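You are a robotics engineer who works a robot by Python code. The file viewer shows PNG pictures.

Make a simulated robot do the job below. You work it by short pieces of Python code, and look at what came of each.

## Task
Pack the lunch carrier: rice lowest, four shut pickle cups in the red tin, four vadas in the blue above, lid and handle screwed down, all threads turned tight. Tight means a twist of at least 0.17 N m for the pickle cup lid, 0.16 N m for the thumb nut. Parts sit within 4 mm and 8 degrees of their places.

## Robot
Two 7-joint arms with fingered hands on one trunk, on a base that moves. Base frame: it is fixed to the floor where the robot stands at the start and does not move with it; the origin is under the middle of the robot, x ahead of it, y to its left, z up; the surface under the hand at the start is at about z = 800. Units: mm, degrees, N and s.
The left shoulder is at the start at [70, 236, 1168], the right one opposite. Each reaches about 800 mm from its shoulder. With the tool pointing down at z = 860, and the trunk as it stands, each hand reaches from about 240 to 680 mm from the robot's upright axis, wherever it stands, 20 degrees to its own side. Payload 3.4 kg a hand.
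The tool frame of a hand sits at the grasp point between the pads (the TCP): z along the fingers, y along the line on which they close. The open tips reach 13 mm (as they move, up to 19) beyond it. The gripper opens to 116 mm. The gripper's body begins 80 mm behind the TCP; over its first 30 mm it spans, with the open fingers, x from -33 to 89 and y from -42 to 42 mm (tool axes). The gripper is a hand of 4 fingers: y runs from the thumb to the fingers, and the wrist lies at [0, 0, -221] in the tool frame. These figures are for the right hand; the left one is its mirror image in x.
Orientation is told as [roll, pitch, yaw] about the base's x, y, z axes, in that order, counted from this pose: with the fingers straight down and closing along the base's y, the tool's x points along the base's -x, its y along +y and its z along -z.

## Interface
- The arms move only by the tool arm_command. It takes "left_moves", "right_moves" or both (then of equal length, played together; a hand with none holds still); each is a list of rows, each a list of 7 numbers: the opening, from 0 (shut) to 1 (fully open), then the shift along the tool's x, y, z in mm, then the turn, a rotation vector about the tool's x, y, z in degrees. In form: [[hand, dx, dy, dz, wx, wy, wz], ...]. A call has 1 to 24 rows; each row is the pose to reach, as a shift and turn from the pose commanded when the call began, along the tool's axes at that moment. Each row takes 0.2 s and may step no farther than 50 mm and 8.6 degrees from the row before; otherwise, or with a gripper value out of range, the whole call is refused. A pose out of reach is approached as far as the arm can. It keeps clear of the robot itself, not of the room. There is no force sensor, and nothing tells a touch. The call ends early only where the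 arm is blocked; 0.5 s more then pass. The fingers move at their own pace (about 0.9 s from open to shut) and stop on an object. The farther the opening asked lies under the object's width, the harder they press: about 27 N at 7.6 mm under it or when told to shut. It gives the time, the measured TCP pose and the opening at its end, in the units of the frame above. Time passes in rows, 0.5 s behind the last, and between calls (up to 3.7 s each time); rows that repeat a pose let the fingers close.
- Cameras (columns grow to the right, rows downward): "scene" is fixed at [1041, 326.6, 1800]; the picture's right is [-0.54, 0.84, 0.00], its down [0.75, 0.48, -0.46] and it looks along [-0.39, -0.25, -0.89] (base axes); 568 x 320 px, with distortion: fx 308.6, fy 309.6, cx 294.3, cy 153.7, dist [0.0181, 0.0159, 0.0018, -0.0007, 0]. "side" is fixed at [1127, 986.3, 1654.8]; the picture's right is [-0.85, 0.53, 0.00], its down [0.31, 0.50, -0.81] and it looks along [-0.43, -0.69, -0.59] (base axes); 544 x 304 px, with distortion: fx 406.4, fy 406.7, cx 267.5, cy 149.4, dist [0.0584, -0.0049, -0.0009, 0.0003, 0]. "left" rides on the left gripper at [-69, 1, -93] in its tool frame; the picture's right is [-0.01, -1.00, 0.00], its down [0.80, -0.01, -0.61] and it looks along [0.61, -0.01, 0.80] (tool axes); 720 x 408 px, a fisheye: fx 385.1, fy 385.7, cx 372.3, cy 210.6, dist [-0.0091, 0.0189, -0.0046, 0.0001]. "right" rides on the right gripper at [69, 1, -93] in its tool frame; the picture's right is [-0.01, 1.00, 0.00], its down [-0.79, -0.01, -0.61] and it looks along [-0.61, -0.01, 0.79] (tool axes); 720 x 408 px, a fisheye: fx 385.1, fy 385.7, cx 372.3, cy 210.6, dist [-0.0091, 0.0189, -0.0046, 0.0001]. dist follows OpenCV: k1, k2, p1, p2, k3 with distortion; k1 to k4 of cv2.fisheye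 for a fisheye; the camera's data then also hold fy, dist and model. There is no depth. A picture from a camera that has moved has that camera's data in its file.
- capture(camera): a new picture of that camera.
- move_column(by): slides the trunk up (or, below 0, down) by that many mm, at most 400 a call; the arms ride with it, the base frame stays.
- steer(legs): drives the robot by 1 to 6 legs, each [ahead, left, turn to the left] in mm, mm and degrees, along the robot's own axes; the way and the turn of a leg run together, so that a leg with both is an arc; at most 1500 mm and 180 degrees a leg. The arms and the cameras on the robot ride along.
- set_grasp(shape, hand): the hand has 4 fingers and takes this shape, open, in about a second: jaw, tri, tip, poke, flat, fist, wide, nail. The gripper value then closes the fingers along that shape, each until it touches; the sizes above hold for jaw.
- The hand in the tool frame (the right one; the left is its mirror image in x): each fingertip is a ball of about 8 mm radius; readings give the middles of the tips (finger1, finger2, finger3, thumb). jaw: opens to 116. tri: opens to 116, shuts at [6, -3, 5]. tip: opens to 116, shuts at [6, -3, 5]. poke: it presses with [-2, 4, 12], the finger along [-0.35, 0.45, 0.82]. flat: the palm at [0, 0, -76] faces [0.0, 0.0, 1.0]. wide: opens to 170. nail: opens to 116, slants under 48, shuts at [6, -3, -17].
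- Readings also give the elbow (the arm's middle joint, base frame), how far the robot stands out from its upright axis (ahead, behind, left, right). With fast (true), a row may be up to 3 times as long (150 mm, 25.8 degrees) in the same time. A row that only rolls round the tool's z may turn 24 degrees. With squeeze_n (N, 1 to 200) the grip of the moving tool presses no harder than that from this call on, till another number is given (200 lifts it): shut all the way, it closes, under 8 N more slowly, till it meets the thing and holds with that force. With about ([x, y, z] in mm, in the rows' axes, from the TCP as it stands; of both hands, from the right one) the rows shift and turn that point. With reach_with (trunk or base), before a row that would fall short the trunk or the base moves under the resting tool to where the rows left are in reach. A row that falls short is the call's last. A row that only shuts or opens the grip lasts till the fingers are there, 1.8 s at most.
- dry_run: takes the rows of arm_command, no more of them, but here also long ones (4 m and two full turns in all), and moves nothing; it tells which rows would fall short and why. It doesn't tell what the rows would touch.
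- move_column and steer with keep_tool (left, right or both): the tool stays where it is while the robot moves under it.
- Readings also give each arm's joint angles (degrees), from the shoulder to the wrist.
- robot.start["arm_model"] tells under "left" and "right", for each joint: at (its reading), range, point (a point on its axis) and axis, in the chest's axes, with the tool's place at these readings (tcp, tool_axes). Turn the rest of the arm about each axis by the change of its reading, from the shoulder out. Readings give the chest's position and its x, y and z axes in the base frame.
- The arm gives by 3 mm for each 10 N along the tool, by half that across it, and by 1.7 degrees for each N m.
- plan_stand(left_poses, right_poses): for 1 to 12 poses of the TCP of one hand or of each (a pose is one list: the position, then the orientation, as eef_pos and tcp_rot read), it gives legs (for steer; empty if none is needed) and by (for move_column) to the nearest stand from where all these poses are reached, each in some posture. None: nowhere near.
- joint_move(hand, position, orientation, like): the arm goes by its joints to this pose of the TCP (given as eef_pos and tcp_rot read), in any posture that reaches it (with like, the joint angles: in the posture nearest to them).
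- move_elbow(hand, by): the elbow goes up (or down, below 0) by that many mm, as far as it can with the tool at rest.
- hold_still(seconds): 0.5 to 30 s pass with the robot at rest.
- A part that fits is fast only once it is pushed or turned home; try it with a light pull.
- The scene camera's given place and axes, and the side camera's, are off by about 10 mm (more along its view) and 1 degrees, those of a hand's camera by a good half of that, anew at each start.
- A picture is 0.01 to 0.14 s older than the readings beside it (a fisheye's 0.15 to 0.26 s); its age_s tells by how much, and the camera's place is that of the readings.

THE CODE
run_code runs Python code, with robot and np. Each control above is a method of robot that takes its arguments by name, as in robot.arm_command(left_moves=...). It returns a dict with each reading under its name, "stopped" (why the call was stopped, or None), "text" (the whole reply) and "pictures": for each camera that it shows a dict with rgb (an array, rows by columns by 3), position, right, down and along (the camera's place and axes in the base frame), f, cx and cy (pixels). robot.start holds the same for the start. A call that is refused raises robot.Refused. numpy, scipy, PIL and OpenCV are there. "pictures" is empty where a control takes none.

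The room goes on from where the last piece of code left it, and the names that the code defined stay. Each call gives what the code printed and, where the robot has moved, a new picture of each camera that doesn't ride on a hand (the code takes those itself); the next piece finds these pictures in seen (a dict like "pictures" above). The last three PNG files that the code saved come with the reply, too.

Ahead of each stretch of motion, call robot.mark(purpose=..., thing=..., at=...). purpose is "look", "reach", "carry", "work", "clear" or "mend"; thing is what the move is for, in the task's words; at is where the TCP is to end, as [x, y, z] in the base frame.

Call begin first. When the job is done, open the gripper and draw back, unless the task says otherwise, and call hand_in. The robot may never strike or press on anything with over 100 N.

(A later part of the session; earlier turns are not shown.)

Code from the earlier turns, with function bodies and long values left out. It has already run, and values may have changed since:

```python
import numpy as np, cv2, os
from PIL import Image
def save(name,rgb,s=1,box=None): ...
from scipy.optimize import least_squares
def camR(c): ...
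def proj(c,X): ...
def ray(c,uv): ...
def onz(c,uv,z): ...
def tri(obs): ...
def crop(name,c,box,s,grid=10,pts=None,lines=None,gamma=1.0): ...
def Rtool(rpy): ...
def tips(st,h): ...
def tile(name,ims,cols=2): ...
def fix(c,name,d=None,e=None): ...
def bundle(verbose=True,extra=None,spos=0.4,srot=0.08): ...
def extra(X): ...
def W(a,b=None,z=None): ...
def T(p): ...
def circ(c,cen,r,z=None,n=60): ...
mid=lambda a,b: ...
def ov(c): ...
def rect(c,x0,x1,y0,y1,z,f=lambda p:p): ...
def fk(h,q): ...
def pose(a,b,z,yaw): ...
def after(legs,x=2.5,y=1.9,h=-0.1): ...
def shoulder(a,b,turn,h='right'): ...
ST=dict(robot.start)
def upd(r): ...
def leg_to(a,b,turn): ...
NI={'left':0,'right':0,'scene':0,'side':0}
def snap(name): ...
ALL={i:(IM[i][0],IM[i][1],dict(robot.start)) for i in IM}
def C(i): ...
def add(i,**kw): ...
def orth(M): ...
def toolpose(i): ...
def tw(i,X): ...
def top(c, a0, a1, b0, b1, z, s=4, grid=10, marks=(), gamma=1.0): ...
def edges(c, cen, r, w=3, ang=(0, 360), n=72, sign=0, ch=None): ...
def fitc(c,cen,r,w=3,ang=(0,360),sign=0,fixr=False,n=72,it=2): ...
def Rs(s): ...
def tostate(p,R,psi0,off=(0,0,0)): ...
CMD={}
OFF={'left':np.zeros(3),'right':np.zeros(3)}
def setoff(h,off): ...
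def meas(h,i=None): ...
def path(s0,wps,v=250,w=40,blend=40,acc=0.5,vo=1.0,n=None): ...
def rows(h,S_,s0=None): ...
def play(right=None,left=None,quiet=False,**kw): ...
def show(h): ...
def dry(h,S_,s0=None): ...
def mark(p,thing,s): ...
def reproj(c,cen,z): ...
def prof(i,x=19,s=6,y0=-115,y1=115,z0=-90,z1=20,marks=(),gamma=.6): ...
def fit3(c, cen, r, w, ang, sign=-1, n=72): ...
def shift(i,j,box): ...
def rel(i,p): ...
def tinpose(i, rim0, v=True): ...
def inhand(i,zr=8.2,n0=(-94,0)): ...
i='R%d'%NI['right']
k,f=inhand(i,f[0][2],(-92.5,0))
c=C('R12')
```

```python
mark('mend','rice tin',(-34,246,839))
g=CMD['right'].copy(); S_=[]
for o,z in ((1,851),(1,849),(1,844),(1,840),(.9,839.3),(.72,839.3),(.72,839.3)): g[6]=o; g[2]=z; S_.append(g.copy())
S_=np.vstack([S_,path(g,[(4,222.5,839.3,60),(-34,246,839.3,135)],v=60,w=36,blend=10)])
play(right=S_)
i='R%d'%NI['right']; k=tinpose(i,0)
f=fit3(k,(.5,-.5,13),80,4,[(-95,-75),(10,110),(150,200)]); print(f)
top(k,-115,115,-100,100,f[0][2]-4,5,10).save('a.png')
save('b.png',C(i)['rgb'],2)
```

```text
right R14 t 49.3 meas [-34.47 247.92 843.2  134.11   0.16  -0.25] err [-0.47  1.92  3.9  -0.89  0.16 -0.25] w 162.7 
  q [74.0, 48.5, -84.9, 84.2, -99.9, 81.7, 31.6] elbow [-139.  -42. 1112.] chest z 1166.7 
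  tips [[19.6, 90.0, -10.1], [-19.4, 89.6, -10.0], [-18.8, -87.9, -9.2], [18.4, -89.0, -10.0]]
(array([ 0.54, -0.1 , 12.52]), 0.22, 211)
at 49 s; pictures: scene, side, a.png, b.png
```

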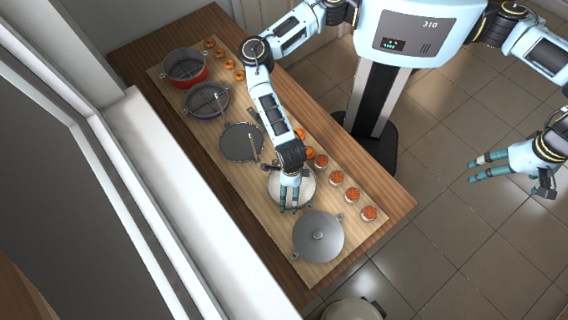

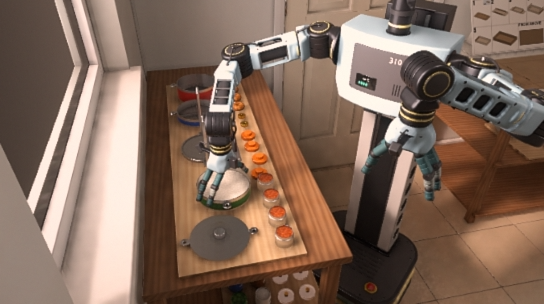

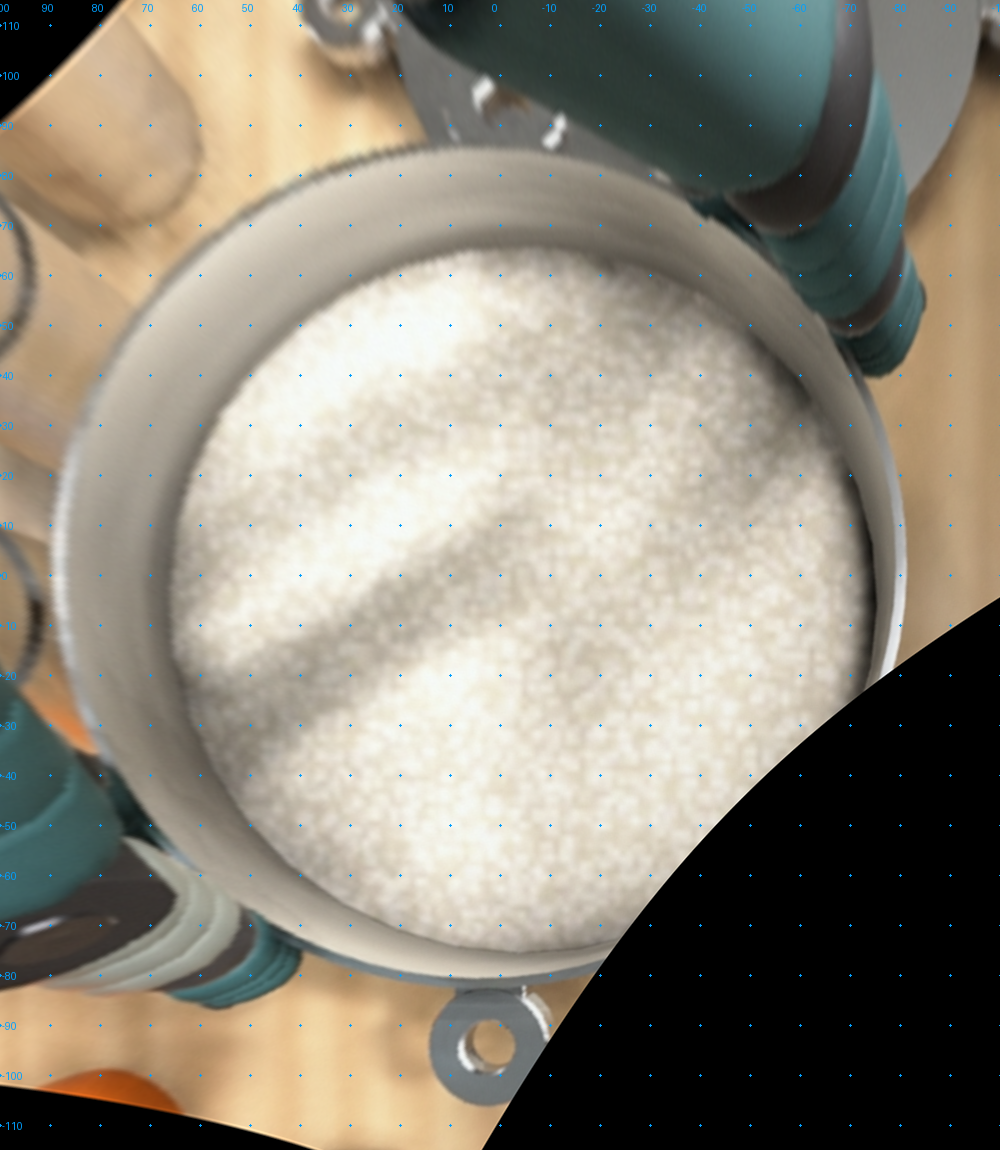

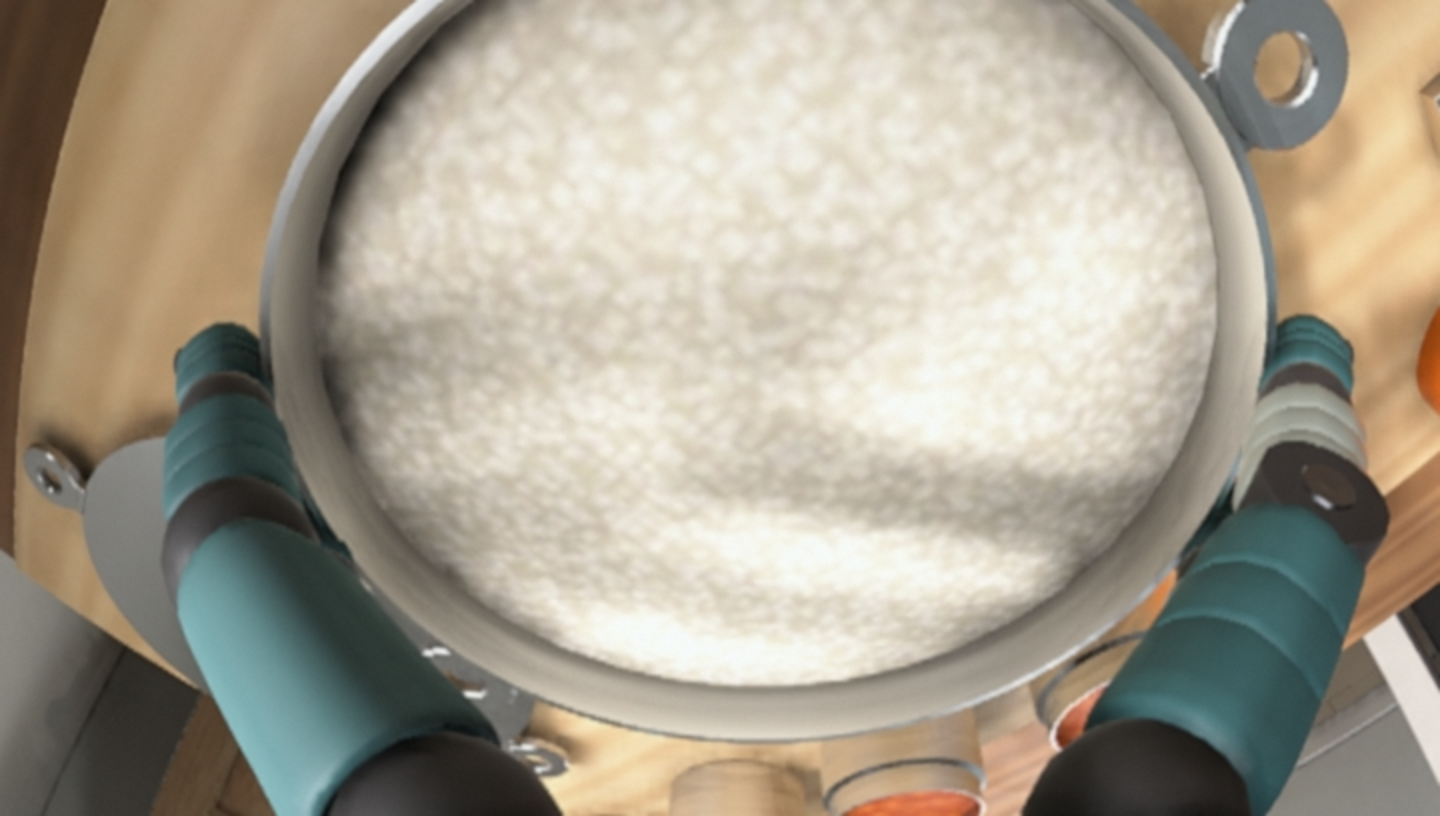

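```python
def pinch(h,cen,rot,zrim,lam=25,dphi=30,d=4.8,up=0,o=0.17):
    # rim pinch next to the eyelet; rot = turn of the eyelets' axis from +b
    s=-1 if h=='right' else 1; phi=s*(90+dphi)+rot; u=np.array([np.cos(np.radians(phi)),np.sin(np.radians(phi))])
    return np.r_[np.array(cen[:2])+76.4*u,zrim-d-9.53*np.tan(np.radians(lam))+up,(phi+270 if h=='right' else phi-90),lam,0,o]
setoff('right',(0,0,5.6)); setoff('left',(0,0,5.6))
TIN=np.array([-34.4,247.5]); hr=pinch('right',TIN,-2.4,855,up=40); print(hr,CMD['right'])
mark('reach','rice tin',pinch('right',TIN,-2.4,855))
g=CMD['right'].copy(); g[6]=1; S_=[g.copy()]
S_=np.vstack([S_,path(g,[(None,None,875,None,None,None,1),(-55,215,905,141,12,0,.5),hr],v=160,w=38,blend=25,vo=.9)])
dry('right',S_)
play(right=S_)
lg=leg_to(-610,130,0); print(lg)
r=upd(robot.steer(legs=[lg],keep_tool='right')); print(r['text']); print(T(ST['robot x, y, heading'][:2]+[0]))
m,i=show('right'); save('a.png',C(i)['rgb'],2)
```

```text
[-75.34 182.99 885.76 147.6   25.     0.     0.17] [-34.   246.   833.7  135.     0.     0.     0.72]
dry right every row is in reach
right fingertips at the last pose, as now bent (base frame): [[624.0, 13.0, 862.0], [600.0, 42.0, 862.0], [726.0, 144.0, 936.0], [750.0, 116.0, 938.0]]
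right R15 t 52.5 meas [-74.42 182.54 887.21 147.52  25.12  -0.17] err [ 0.92 -0.45  1.45 -0.08  0.12 -0.17] w 34.1 
  q [70.9, 83.5, -85.0, 126.5, -112.9, 57.8, 30.8] elbow [-193. -192. 1151.] chest z 1166.1 
  tips [[19.9, 25.9, 5.1], [-18.4, 28.1, 5.4], [-19.1, -27.7, 4.3], [18.4, -24.1, 5.0]]
[10.0, 13.7, -39.9]
clock: 58.6
left_eef_pos: [724.7, 240.9, 1123.6]
left_tcp_rot: [0.1, 0.0, -19.3]
left_width: 116.0
left_shape: jaw
left_fingertips: [[-18.9, 66.1, 5.4], [18.9, 65.3, 5.3], [19.1, -67.0, 4.8], [-19.1, -66.3, 4.7]]
left_joint angles: [99.6, 39.3, -71.7, 79.9, -86.6, 115.2, -47.4]
left_elbow: [563.2, 472.7, 1218.1]
right_eef_pos: [678.2, 76.1, 890.9]
right_tcp_rot: [-24.9, -0.3, 128.0]
right_width: 27.4
right_shape: wide
right_fingertips: [[19.3, 22.0, 4.8], [-19.0, 22.7, 4.6], [-19.0, -21.6, 5.9], [19.8, -21.9, 5.1]]
right_joint angles: [75.9, 18.3, -85.6, 85.2, -107.5, 64.0, 10.1]
right_elbow: [374.9, -186.2, 1104.3]
trunk travel left (down, up): [-676.0, 264.0]
robot x, y, heading: [161.2, 202.2, -19.3]
stands out: [615.0, 263.0, 462.0, 357.0]
chest position: [163.2, 201.5, 1170.8]
chest axes: [[0.9431, -0.3326, -0.0033], [0.3326, 0.9431, -0.0006], [0.0033, -0.0005, 1.0]]
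[-607.38  130.28    0.  ]
right R16 t 58.6 meas [-73.14 176.   886.5  146.6   24.92  -0.2 ] err [ 2.19 -7.    0.74 -1.   -0.08 -0.2 ] w 27.4 
  q [75.9, 18.3, -85.6, 85.2, -107.5, 64.0, 10.1] elbow [-281. -170. 1104.] chest z 1170.8 
  tips [[19.3, 22.0, 4.8], [-19.0, 22.7, 4.6], [-19.0, -21.6, 5.9], [19.8, -21.9, 5.1]]
at 59 s; pictures: scene, side, a.png
```

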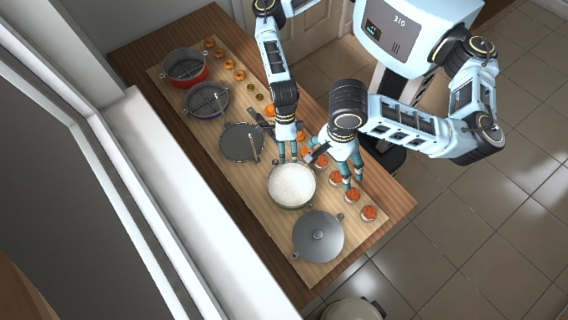

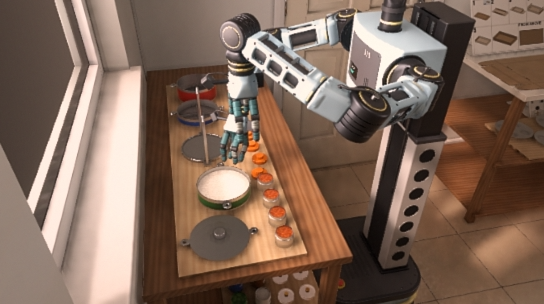

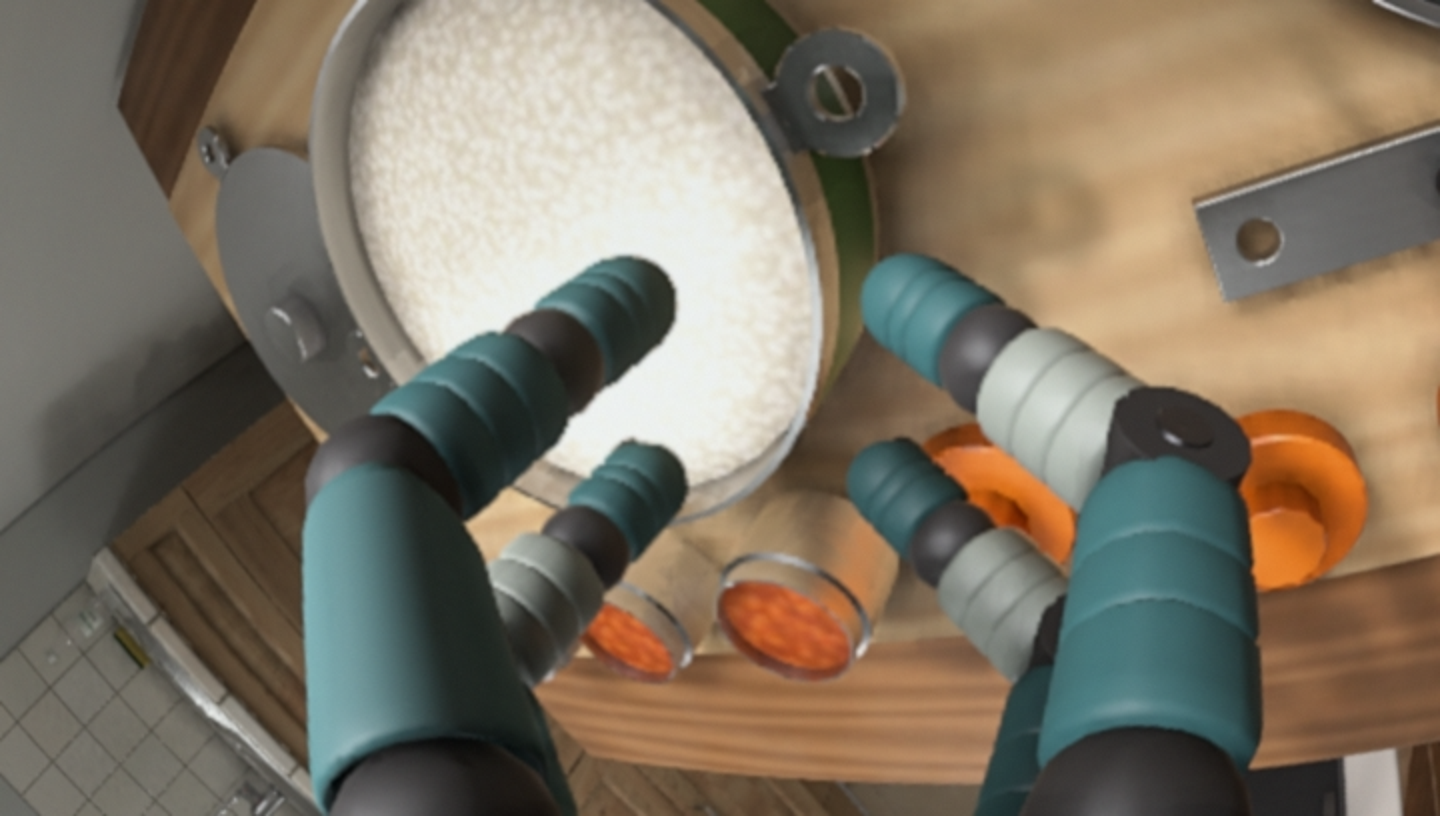

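```python
def meas2(h,psi0=None):
    i=snap(h); p,R=toolpose(i); psi0=CMD[h][3] if psi0 is None else psi0
    a=tostate(p,R,psi0,OFF[h]); b=tostate(np.array(ST[h+'_eef_pos']),Rtool(ST[h+'_tcp_rot']),psi0,OFF[h]); return (a+b)/2,i
def sync(h,psi0=None):
    m,i=meas2(h,psi0); CMD[h][:6]=m; return i
sync('right'); sync('left',0); print(CMD)
hl=pinch('left',TIN,-2.4,855,up=40,o=.24)
mark('reach','rice tin',pinch('left',TIN,-2.4,855))
S_=path(CMD['left'],[(-78,330,960,24,22,0,.24),hl],v=200,w=35,blend=60,vo=.7); dry('left',S_)
play(left=S_)
iL='L%d'%NI['left']; iR=snap('right')
save('a.png',C(iL)['rgb'],2)
tile('b.png',[top(C(i),-140,70,130,370,855.5,3.4,10,[(TIN[0],TIN[1],80)]) for i in(iL,iR)])
```

```text
{'right': array([-74.51, 176.82, 886.16, 146.57,  24.91,  -0.26,   0.17]), 'left': array([ -85.77,  346.18, 1118.49,   -0.8 ,    0.04,    0.03,    1.  ])}
dry left every row is in reach
left fingertips at the last pose, as now bent (base frame): [[737.0, 269.0, 859.0], [700.0, 263.0, 859.0], [718.0, 145.0, 915.0], [756.0, 151.0, 915.0]]
left L3 t 61.6 meas [-70.99 315.22 886.21  27.6   24.97   0.1 ] err [-1.2   0.01  0.46 -0.   -0.03  0.1 ] w 26.0 
  q [75.9, 57.1, -84.9, 97.4, -88.5, 61.2, -24.3] elbow [-363.  581. 1129.] chest z 1168.2 
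  tips [[-19.1, 20.7, 4.4], [18.5, 21.1, 4.8], [19.1, -20.9, 4.9], [-18.9, -22.0, 5.5]]
at 62 s; pictures: scene, side, a.png, b.png
```

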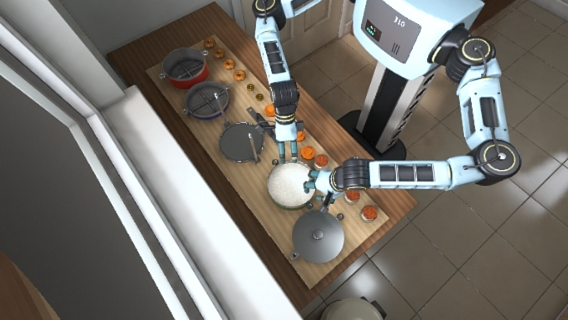

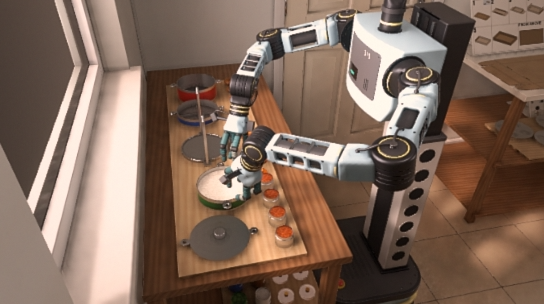

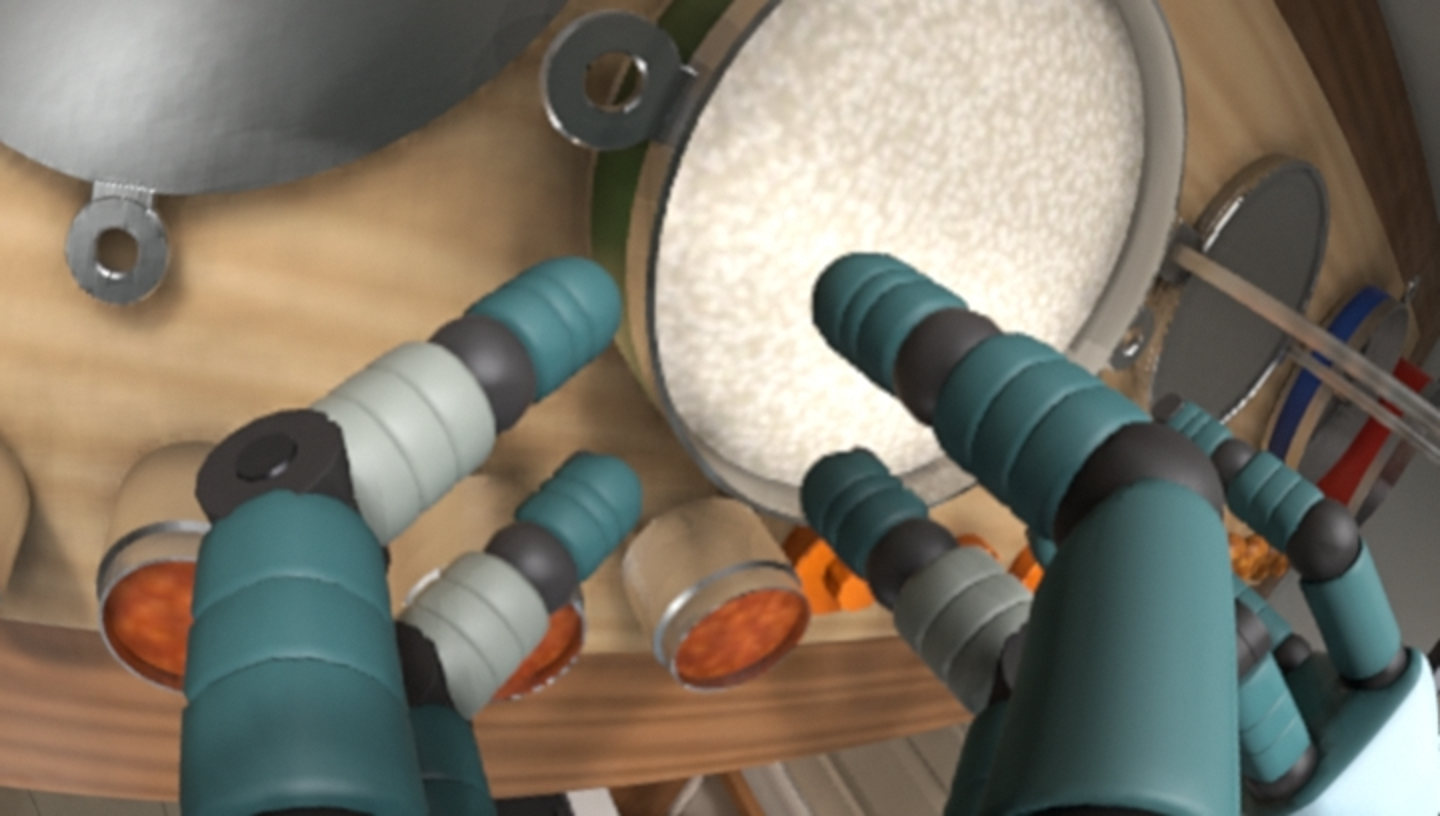

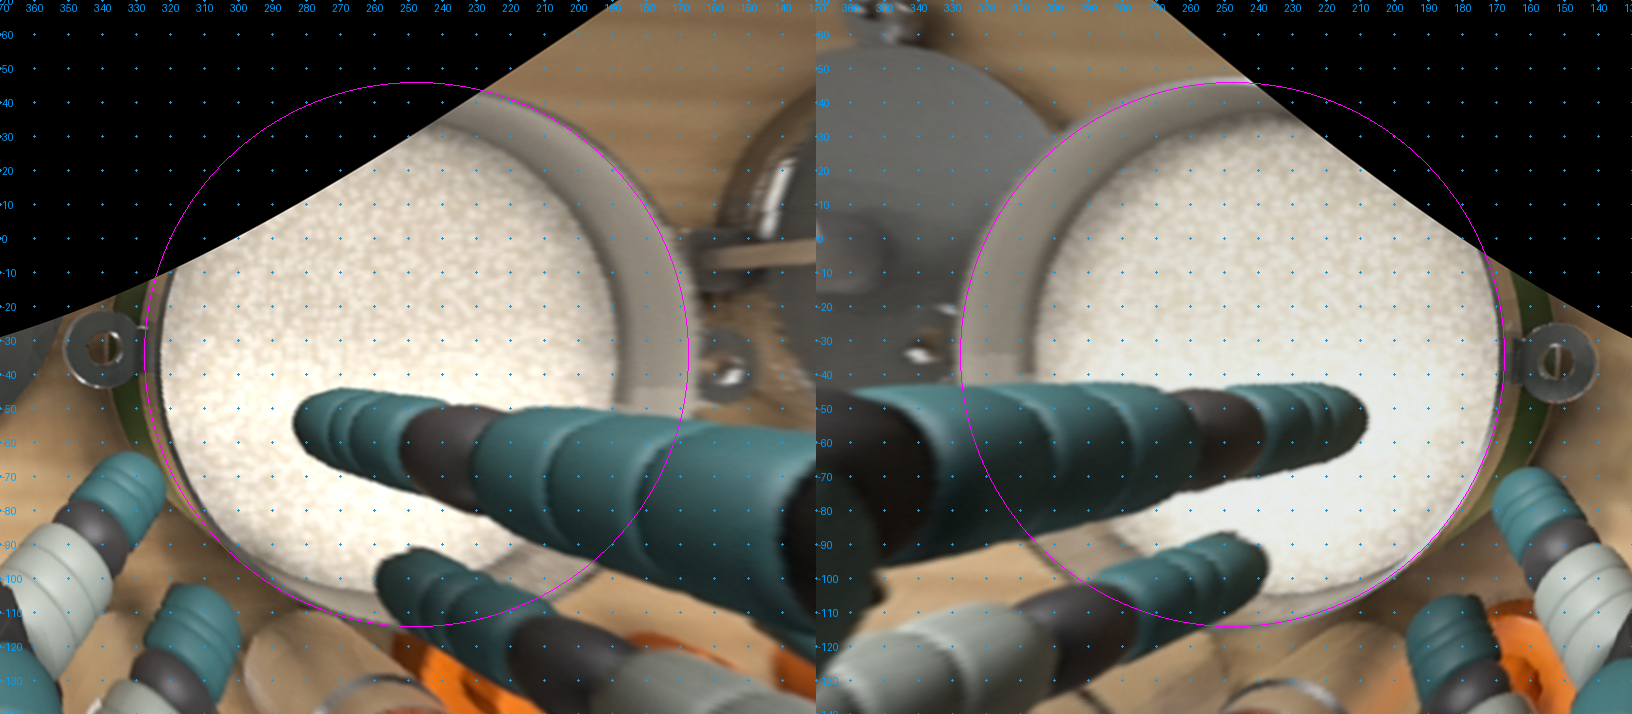

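```python
def ring(c,cen,ang=(0,360),w=2.5):
    # eyelet of outer radius 11.5: position with height from its size
    cen=np.array(cen,float); e=fitc(c,cen,11.5,w,ang); zc=c['position'][2]
    z=zc-(zc-cen[2])*11.5/e[1]; return reproj(c,e[0],z).round(2),e[1:],fitc(c,reproj(c,e[0],z),5.5,1.)[:2]
cL,cR=C(iL),C(iR)
print('L ring',ring(cL,(-32.5,339.5,855.5),(-30,210)),'R ring',ring(cR,(-36.5,152.5,855.5),(150,390)))
fL=fit3(cL,(-35,245.5,855.5),80,2.5,[(-75,-20),(-112,-80),(100,160)],sign=0); print(fL)
fR=fit3(cR,(-34.5,247.5,855.5),80,2.5,[(5,50),(55,85),(200,260)],sign=0); print(fR)
for z in(853.5,855.5,857.5): 
    print(z,'L',fitc(cL,reproj(cL,(-35,245.5,855.5),z),80,2.5,(-75,-20),fixr=True),'R',fitc(cR,reproj(cR,(-34.5,247.5,855.5),z),80,2.5,(5,85),fixr=True))
print(meas('left',iL)[0],meas('right',iR)[0])
tile('a.png',[top(cL,-100,0,280,360,fL[0][2],9,10,[(*fL[0][:2],80),(*fL[0][:2],77.5)]),top(cR,-100,0,135,215,fR[0][2],9,10,[(*fR[0][:2],80),(*fR[0][:2],77.5)])])
tile('b.png',[crop(None,c_,(240,110,520,290),3,20,lines=[proj(c_,tw(i_,np.array(t)+8*np.stack([np.cos(u)*e1+np.sin(u)*e2 for u in np.linspace(0,6.3,40)]))) for t in ALL[i_][2][h+'_fingertips'] for dd in[(toolpose(i_)[1].T@(tw(i_,t)-c_['position']))] for e1 in[np.cross(dd,[1,0,0])/np.linalg.norm(np.cross(dd,[1,0,0]))] for e2 in[np.cross(dd,e1)/np.linalg.norm(dd)]]) for c_,i_,h in((cL,iL,'left'),(cR,iR,'right'))])
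```

```text
L ring (array([-32.56, 338.63, 854.66]), (np.float64(11.42), 0.18, 68), (array([-32.57, 339.22, 854.66]), np.float64(4.83))) R ring (array([-36.43, 151.22, 859.49]), (np.float64(11.87), 0.23, 72), (array([-36.4 , 151.21, 859.49]), np.float64(5.05)))
(array([-35.54, 242.24, 854.05]), 0.14, 189)
(array([-34.63, 246.98, 856.72]), 0.15, 183)
853.5 L (array([-35.2 , 241.49, 853.5 ]), np.float64(80.0), 0.12, 61) R (array([-33.6, 252.4, 853.5]), np.float64(80.0), 0.19, 56)
855.5 L (array([-36.09, 244.68, 855.5 ]), np.float64(80.0), 0.14, 62) R (array([-34.4 , 249.08, 855.5 ]), np.float64(80.0), 0.23, 53)
857.5 L (array([-37.03, 247.77, 857.5 ]), np.float64(80.0), 0.16, 65) R (array([-33.35, 244.96, 857.5 ]), np.float64(80.0), 0.32, 71)
[-70.99 315.22 886.21  27.6   24.97   0.1 ] [-73.73 176.75 887.77 146.55  25.02  -0.29]
at 62 s; pictures: a.png, b.png
```

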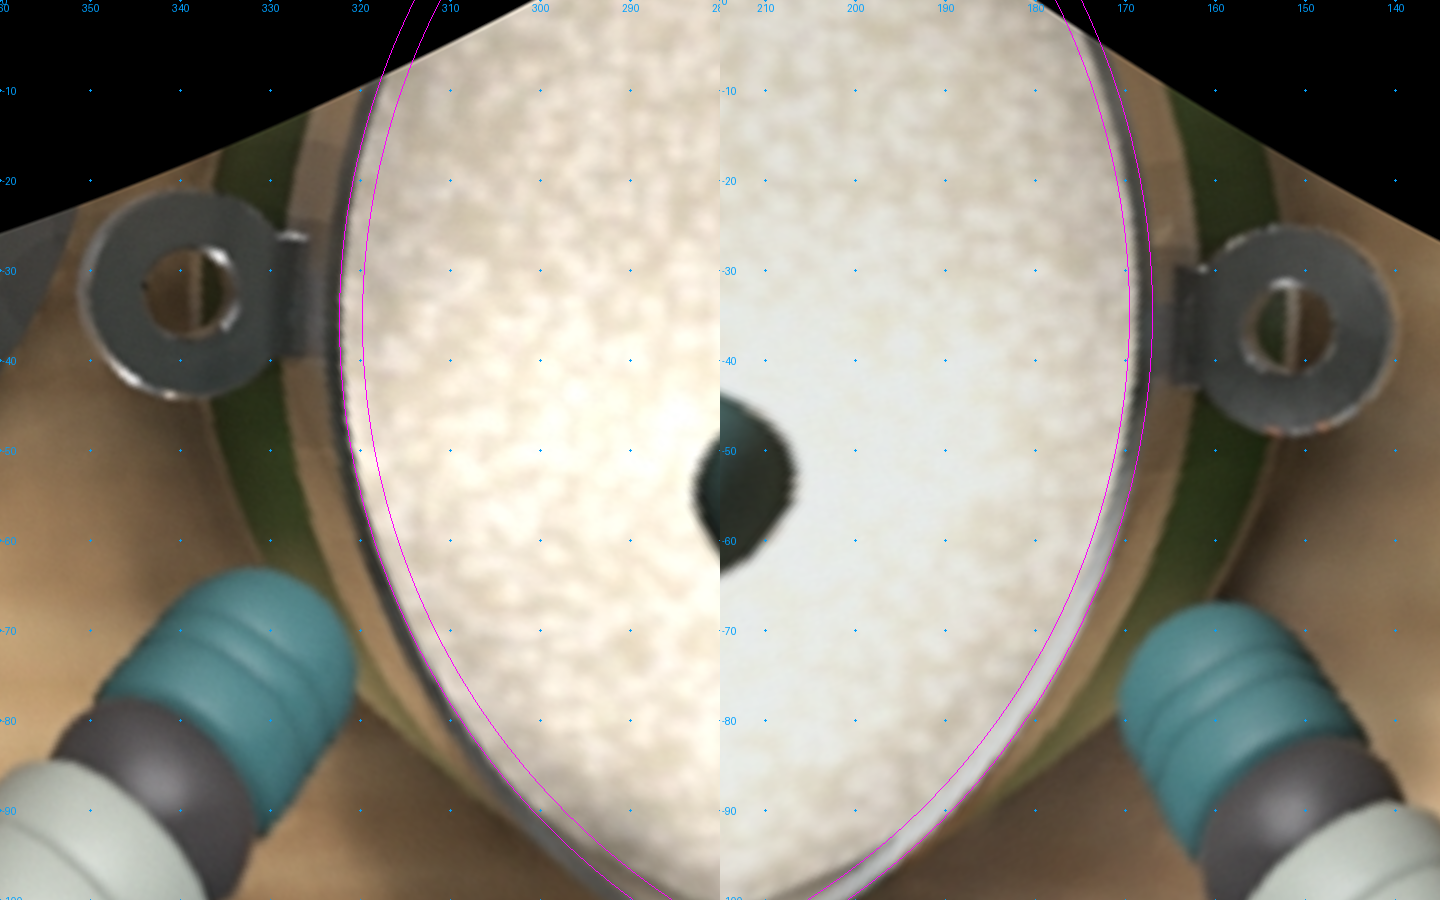

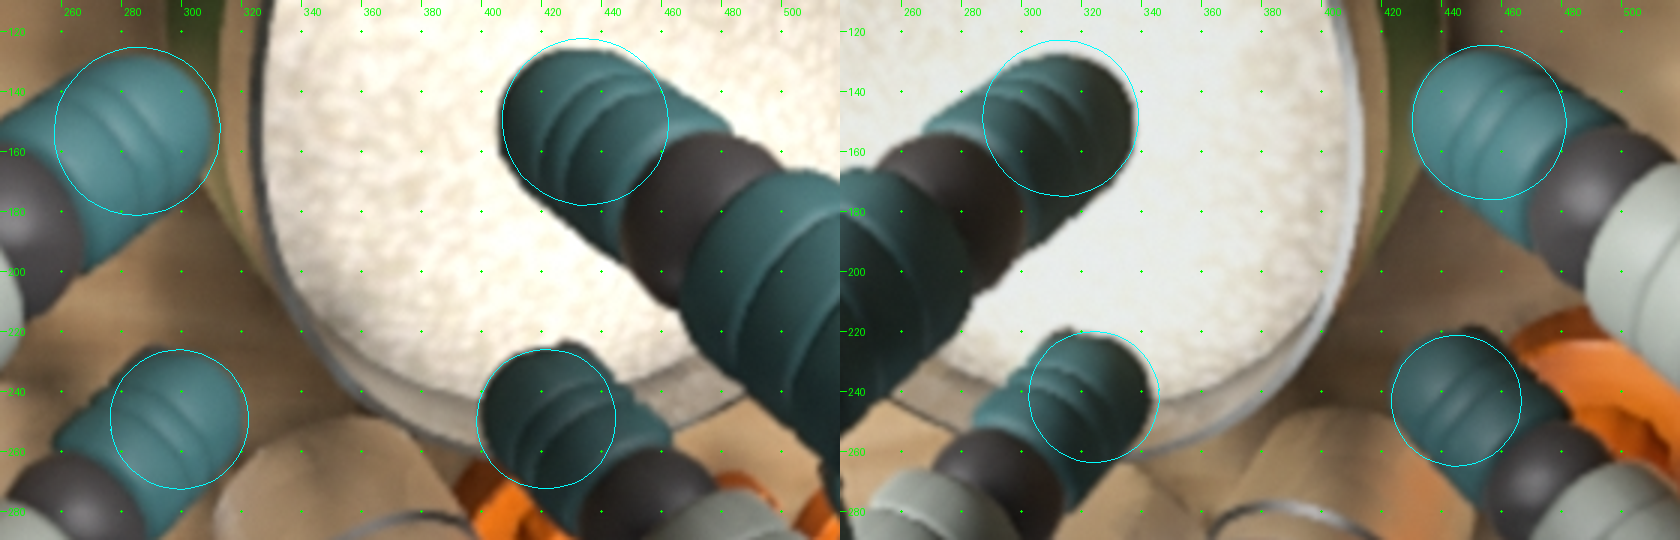

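```python
def fitm(c,cen,arcs,w=2.,it=2):
    cen=np.array(cen,float)
    for k in range(it):
        E=[(edges(c,cen,r,w,a,40,sg)[0],r) for r,a,sg in arcs]
        f=lambda x:np.concatenate([np.linalg.norm(T(onz(c,uv,x[2]))[:,:2]-x[:2],axis=1)-r for uv,r in E if len(uv)])
        s=least_squares(f,cen,loss='cauchy',f_scale=.3); cen=s.x; w=max(1.2,w*.7)
    return cen.round(2),round(float(np.median(abs(s.fun))),2),len(s.fun)
fL=fitm(cL,(-35.8,244.5,855),[(78,(75,125),-1),(80,(-75,-20),0),(80,(-112,-80),0)]); print(fL)
fR=fitm(cR,(-34.6,247,856.7),[(78,(245,285),-1),(80,(5,50),0),(80,(55,85),0)]); print(fR)
tile('a.png',[top(cL,-125,55,145,355,fL[0][2],4.2,10,[(*fL[0][:2],80),(*fL[0][:2],78)]),top(cR,-125,55,135,345,fR[0][2],4.2,10,[(*fR[0][:2],80),(*fR[0][:2],78)])])
eL=reproj(cL,(-32.56,338.63,854.66),fL[0][2]-4); eR=reproj(cR,(-36.43,151.22,859.49),fR[0][2]-4)
print(eL,eR,eL-fL[0],eR-fR[0])
```

```text
(array([-35.92, 244.81, 855.43]), 0.1, 103)
(array([-33.02, 246.68, 856.61]), 0.2, 117)
[-32.75 337.47 851.43] [-36.65 153.98 852.61] [ 3.17 92.66 -4.  ] [ -3.63 -92.7   -4.  ]
at 62 s; pictures: a.png
```

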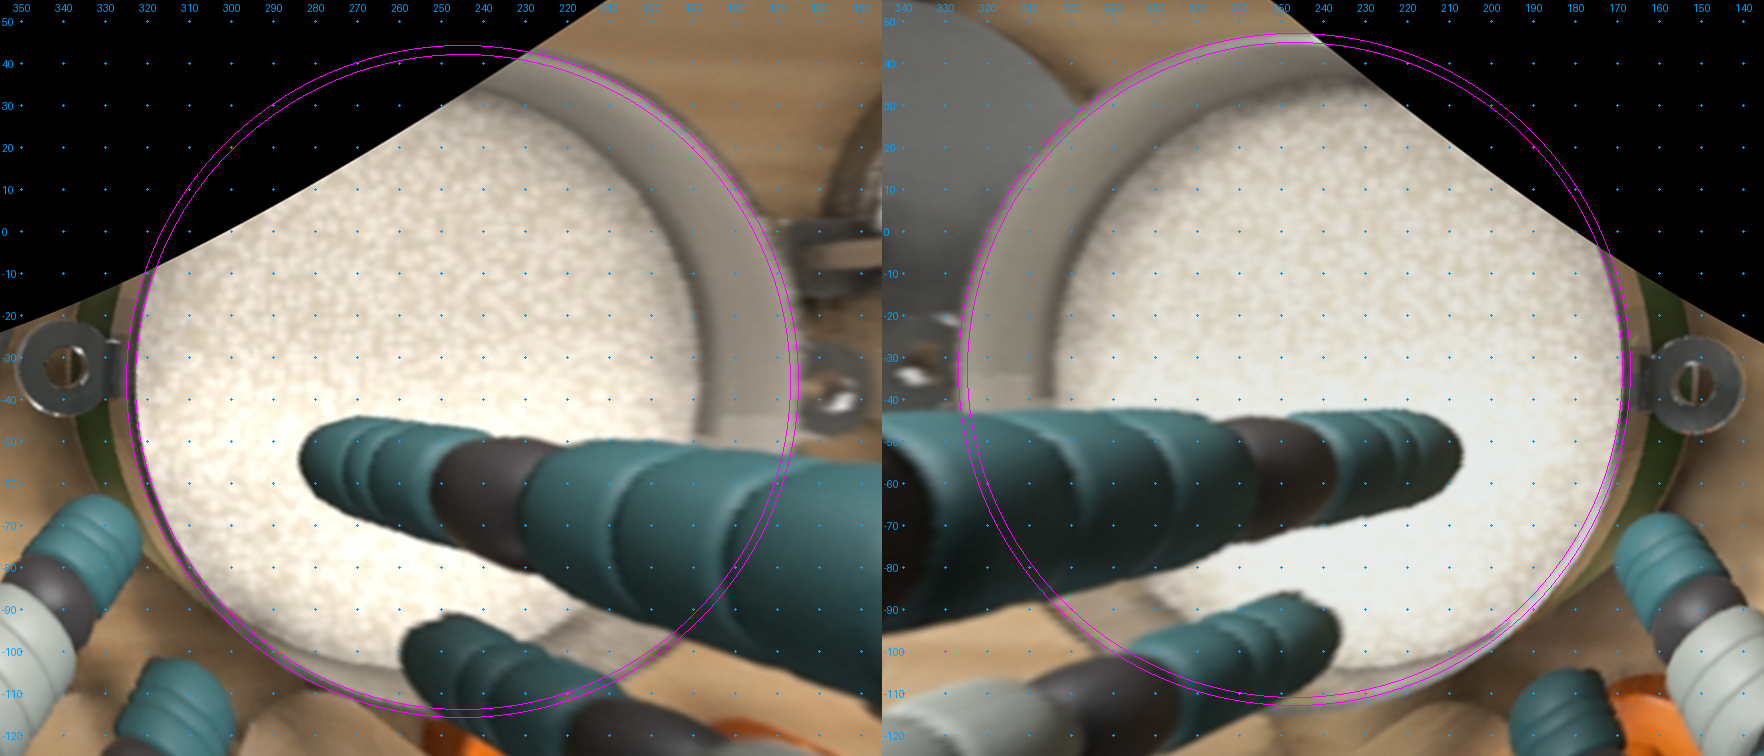

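```python
def togo(h,i,target):
    m=meas(h,i)[0]; s=np.array(target,float).copy(); s[:3]=CMD[h][:3]+s[:3]-m[:3]; s[3:6]=CMD[h][3:6]+(s[3:6]-m[3:6]); return s
tl=togo('left',iL,pinch('left',(-35.9,244.8),-2.1,855.4,d=4.5,o=.2)); tr=togo('right',iR,pinch('right',(-33.8,246.7),-2.1,856.6,d=4.5,o=.14))
print(tl,tr)
def two(wl,wr,**kw):
    n=max(len(path(CMD['left'],wl,**kw)),len(path(CMD['right'],wr,**kw)))
    return dict(left=path(CMD['left'],wl,n=n,**kw),right=path(CMD['right'],wr,n=n,**kw))
up=np.array([0,0,20,0,0,0,0])
P2=two([tl+up,tl],[tr+up,tr],v=60,blend=10,acc=.4)
for h in P2:
    g=P2[h][-1].copy(); g[6]=0; P2[h]=np.vstack([P2[h],g,g])
play(**P2)
iL='L%d'%NI['left']; iR='R%d'%NI['right']
tile('a.png',[Image.fromarray(C(i)['rgb']).resize((1260,714),Image.BICUBIC) for i in(iL,iR)],1)
```

```text
[-70.45 312.31 846.    27.9   25.03  -0.1    0.2 ] [-75.18 182.05 846.04 147.92  24.89   0.04   0.14]
right R19 t 64.8 meas [-73.09 181.33 849.01 147.8   25.05  -0.22] err [ 2.09 -0.72  2.97 -0.12  0.16 -0.25] w 2.3 
  q [72.4, 16.4, -87.6, 81.1, -109.4, 59.9, 7.4] elbow [-283. -163. 1089.] chest z 1170.5 
  tips [[19.1, 7.9, 4.2], [-19.1, 7.3, 4.0], [-18.9, -6.7, 4.5], [18.6, -6.1, 2.6]]
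left L4 t 64.8 meas [-70.21 313.17 847.94  28.    24.94   0.14] err [ 0.24  0.86  1.94  0.1  -0.09  0.24] w 1.5 
  q [72.6, 55.3, -87.5, 94.8, -90.6, 56.1, -24.9] elbow [-362.  569. 1117.] chest z 1170.5 
  tips [[-19.0, 6.3, 4.2], [18.2, 5.2, 2.6], [18.7, -8.7, 3.9], [-17.1, -6.4, 4.0]]
at 65 s; pictures: scene, side, a.png
```

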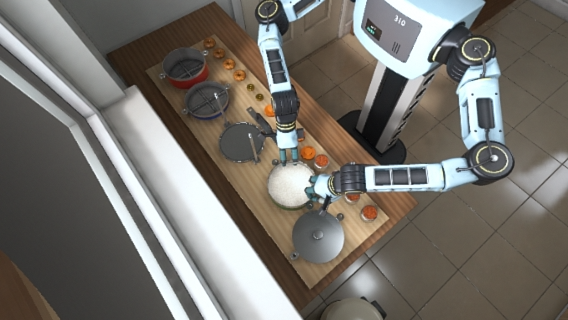

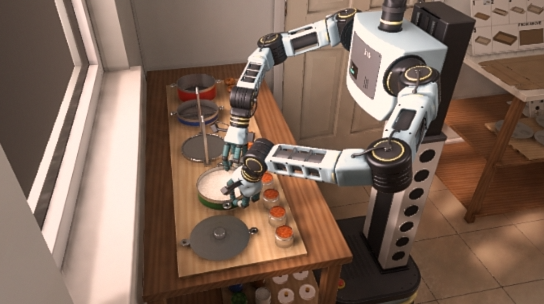

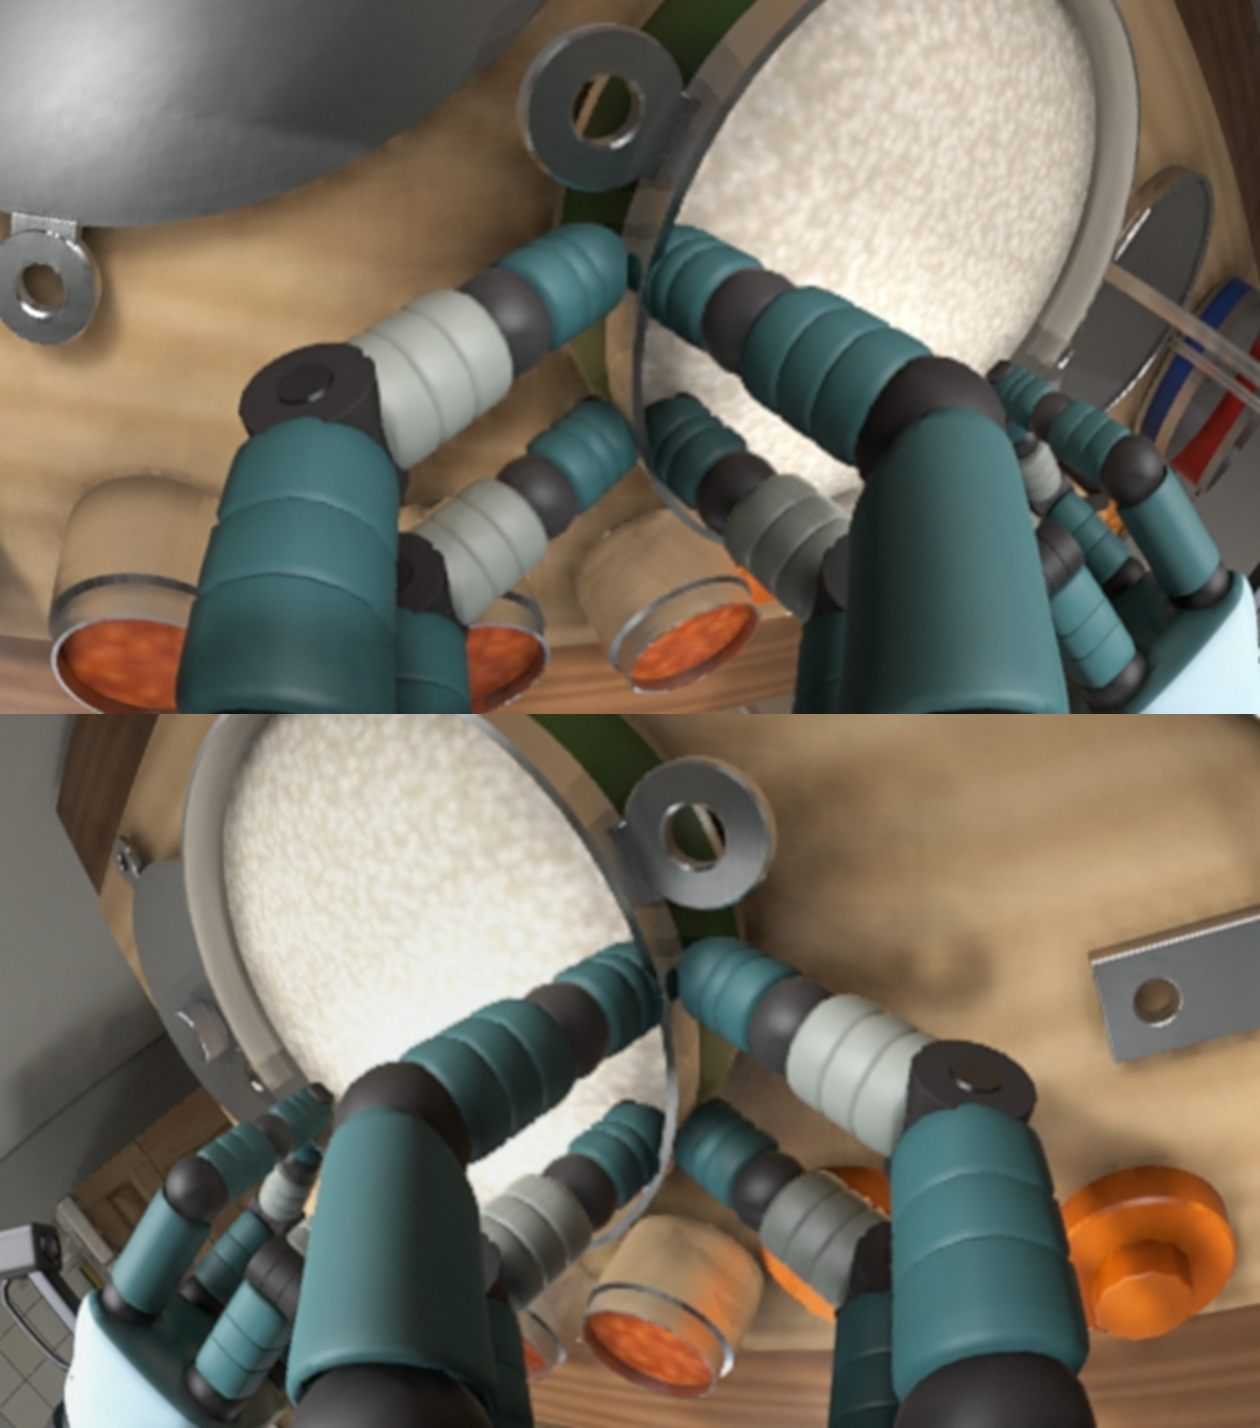

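```python
GL0,GR0=iL,iR
mark('carry','rice tin',pinch('right',(1,-1),0,860))
def both(wps,cen,**kw):
    # rigid motion of both hands: rows of (da,db,dz,dyaw) about the point cen
    S_=path(np.zeros(7),[list(q)+[0]*(4-len(q)) for q in wps],**kw); out={}
    for h in('left','right'):
        g=CMD[h]; o=[]
        for s in S_:
            c_,s_=np.cos(np.radians(s[3])),np.sin(np.radians(s[3])); d=g[:2]-cen[:2]
            o.append(np.r_[cen[:2]+[c_*d[0]-s_*d[1],s_*d[0]+c_*d[1]]+s[:2],g[2]+s[2],g[3]+s[3],g[4:]])
        out[h]=np.array(o)
    return out
def slip(iL,iR):
    for a,b,bs in((GL0,iL,[(310,25,380,100),(420,60,600,130),(610,10,645,130)]),(GR0,iR,[(365,35,435,110),(150,40,330,130),(108,20,140,130)])):
        o=[]
        for bx in bs:
            try: o.append(shift(a,b,bx))
            except Exception: o.append('fail')
        print(b,o)
play(**both([(0,0,12)],np.array([-35,246.]),v=15))
iL='L%d'%NI['left']; iR='R%d'%NI['right']; slip(iL,iR)
tile('a.png',[Image.fromarray(C(i)['rgb']).resize((1260,714),Image.BICUBIC) for i in(iL,iR)],1)
crop('c.png',C(snap('side')),(170,130,280,225),9,0)
```

```text
right R20 t 66.6 meas [-74.45 181.96 858.07 147.72  24.88  -0.38] err [ 0.73 -0.09  0.03 -0.2  -0.01 -0.41] w 2.6 
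  q [73.3, 16.8, -87.1, 82.4, -108.9, 61.2, 8.1] elbow [-282. -159. 1093.] chest z 1171.0 
  tips [[19.1, 7.9, 4.2], [-19.1, 7.3, 4.0], [-18.9, -6.7, 4.5], [18.6, -6.1, 2.6]]
left L5 t 66.6 meas [-71.83 313.12 857.63  27.98  24.65   0.24] err [-1.38  0.81 -0.37  0.08 -0.39  0.34] w 1.5 
  q [73.6, 55.9, -87.0, 96.0, -90.3, 57.5, -24.2] elbow [-362.  573. 1122.] chest z 1171.0 
  tips [[-19.0, 6.3, 4.2], [18.2, 5.2, 2.6], [18.7, -8.7, 3.9], [-17.1, -6.4, 4.0]]
L5 [(array([0.19, 0.2 ], dtype=float32), 0.97), (array([-0.05, -0.08], dtype=float32), 0.612), (array([-0.19,  0.51], dtype=float32), 0.97)]
R20 [(array([0.08, 0.33], dtype=float32), 0.981), (array([-0.27, -0.73], dtype=float32), 0.952), (array([-1.7 ,  0.79], dtype=float32), 0.988)]
at 67 s; pictures: scene, side, a.png, c.png
```

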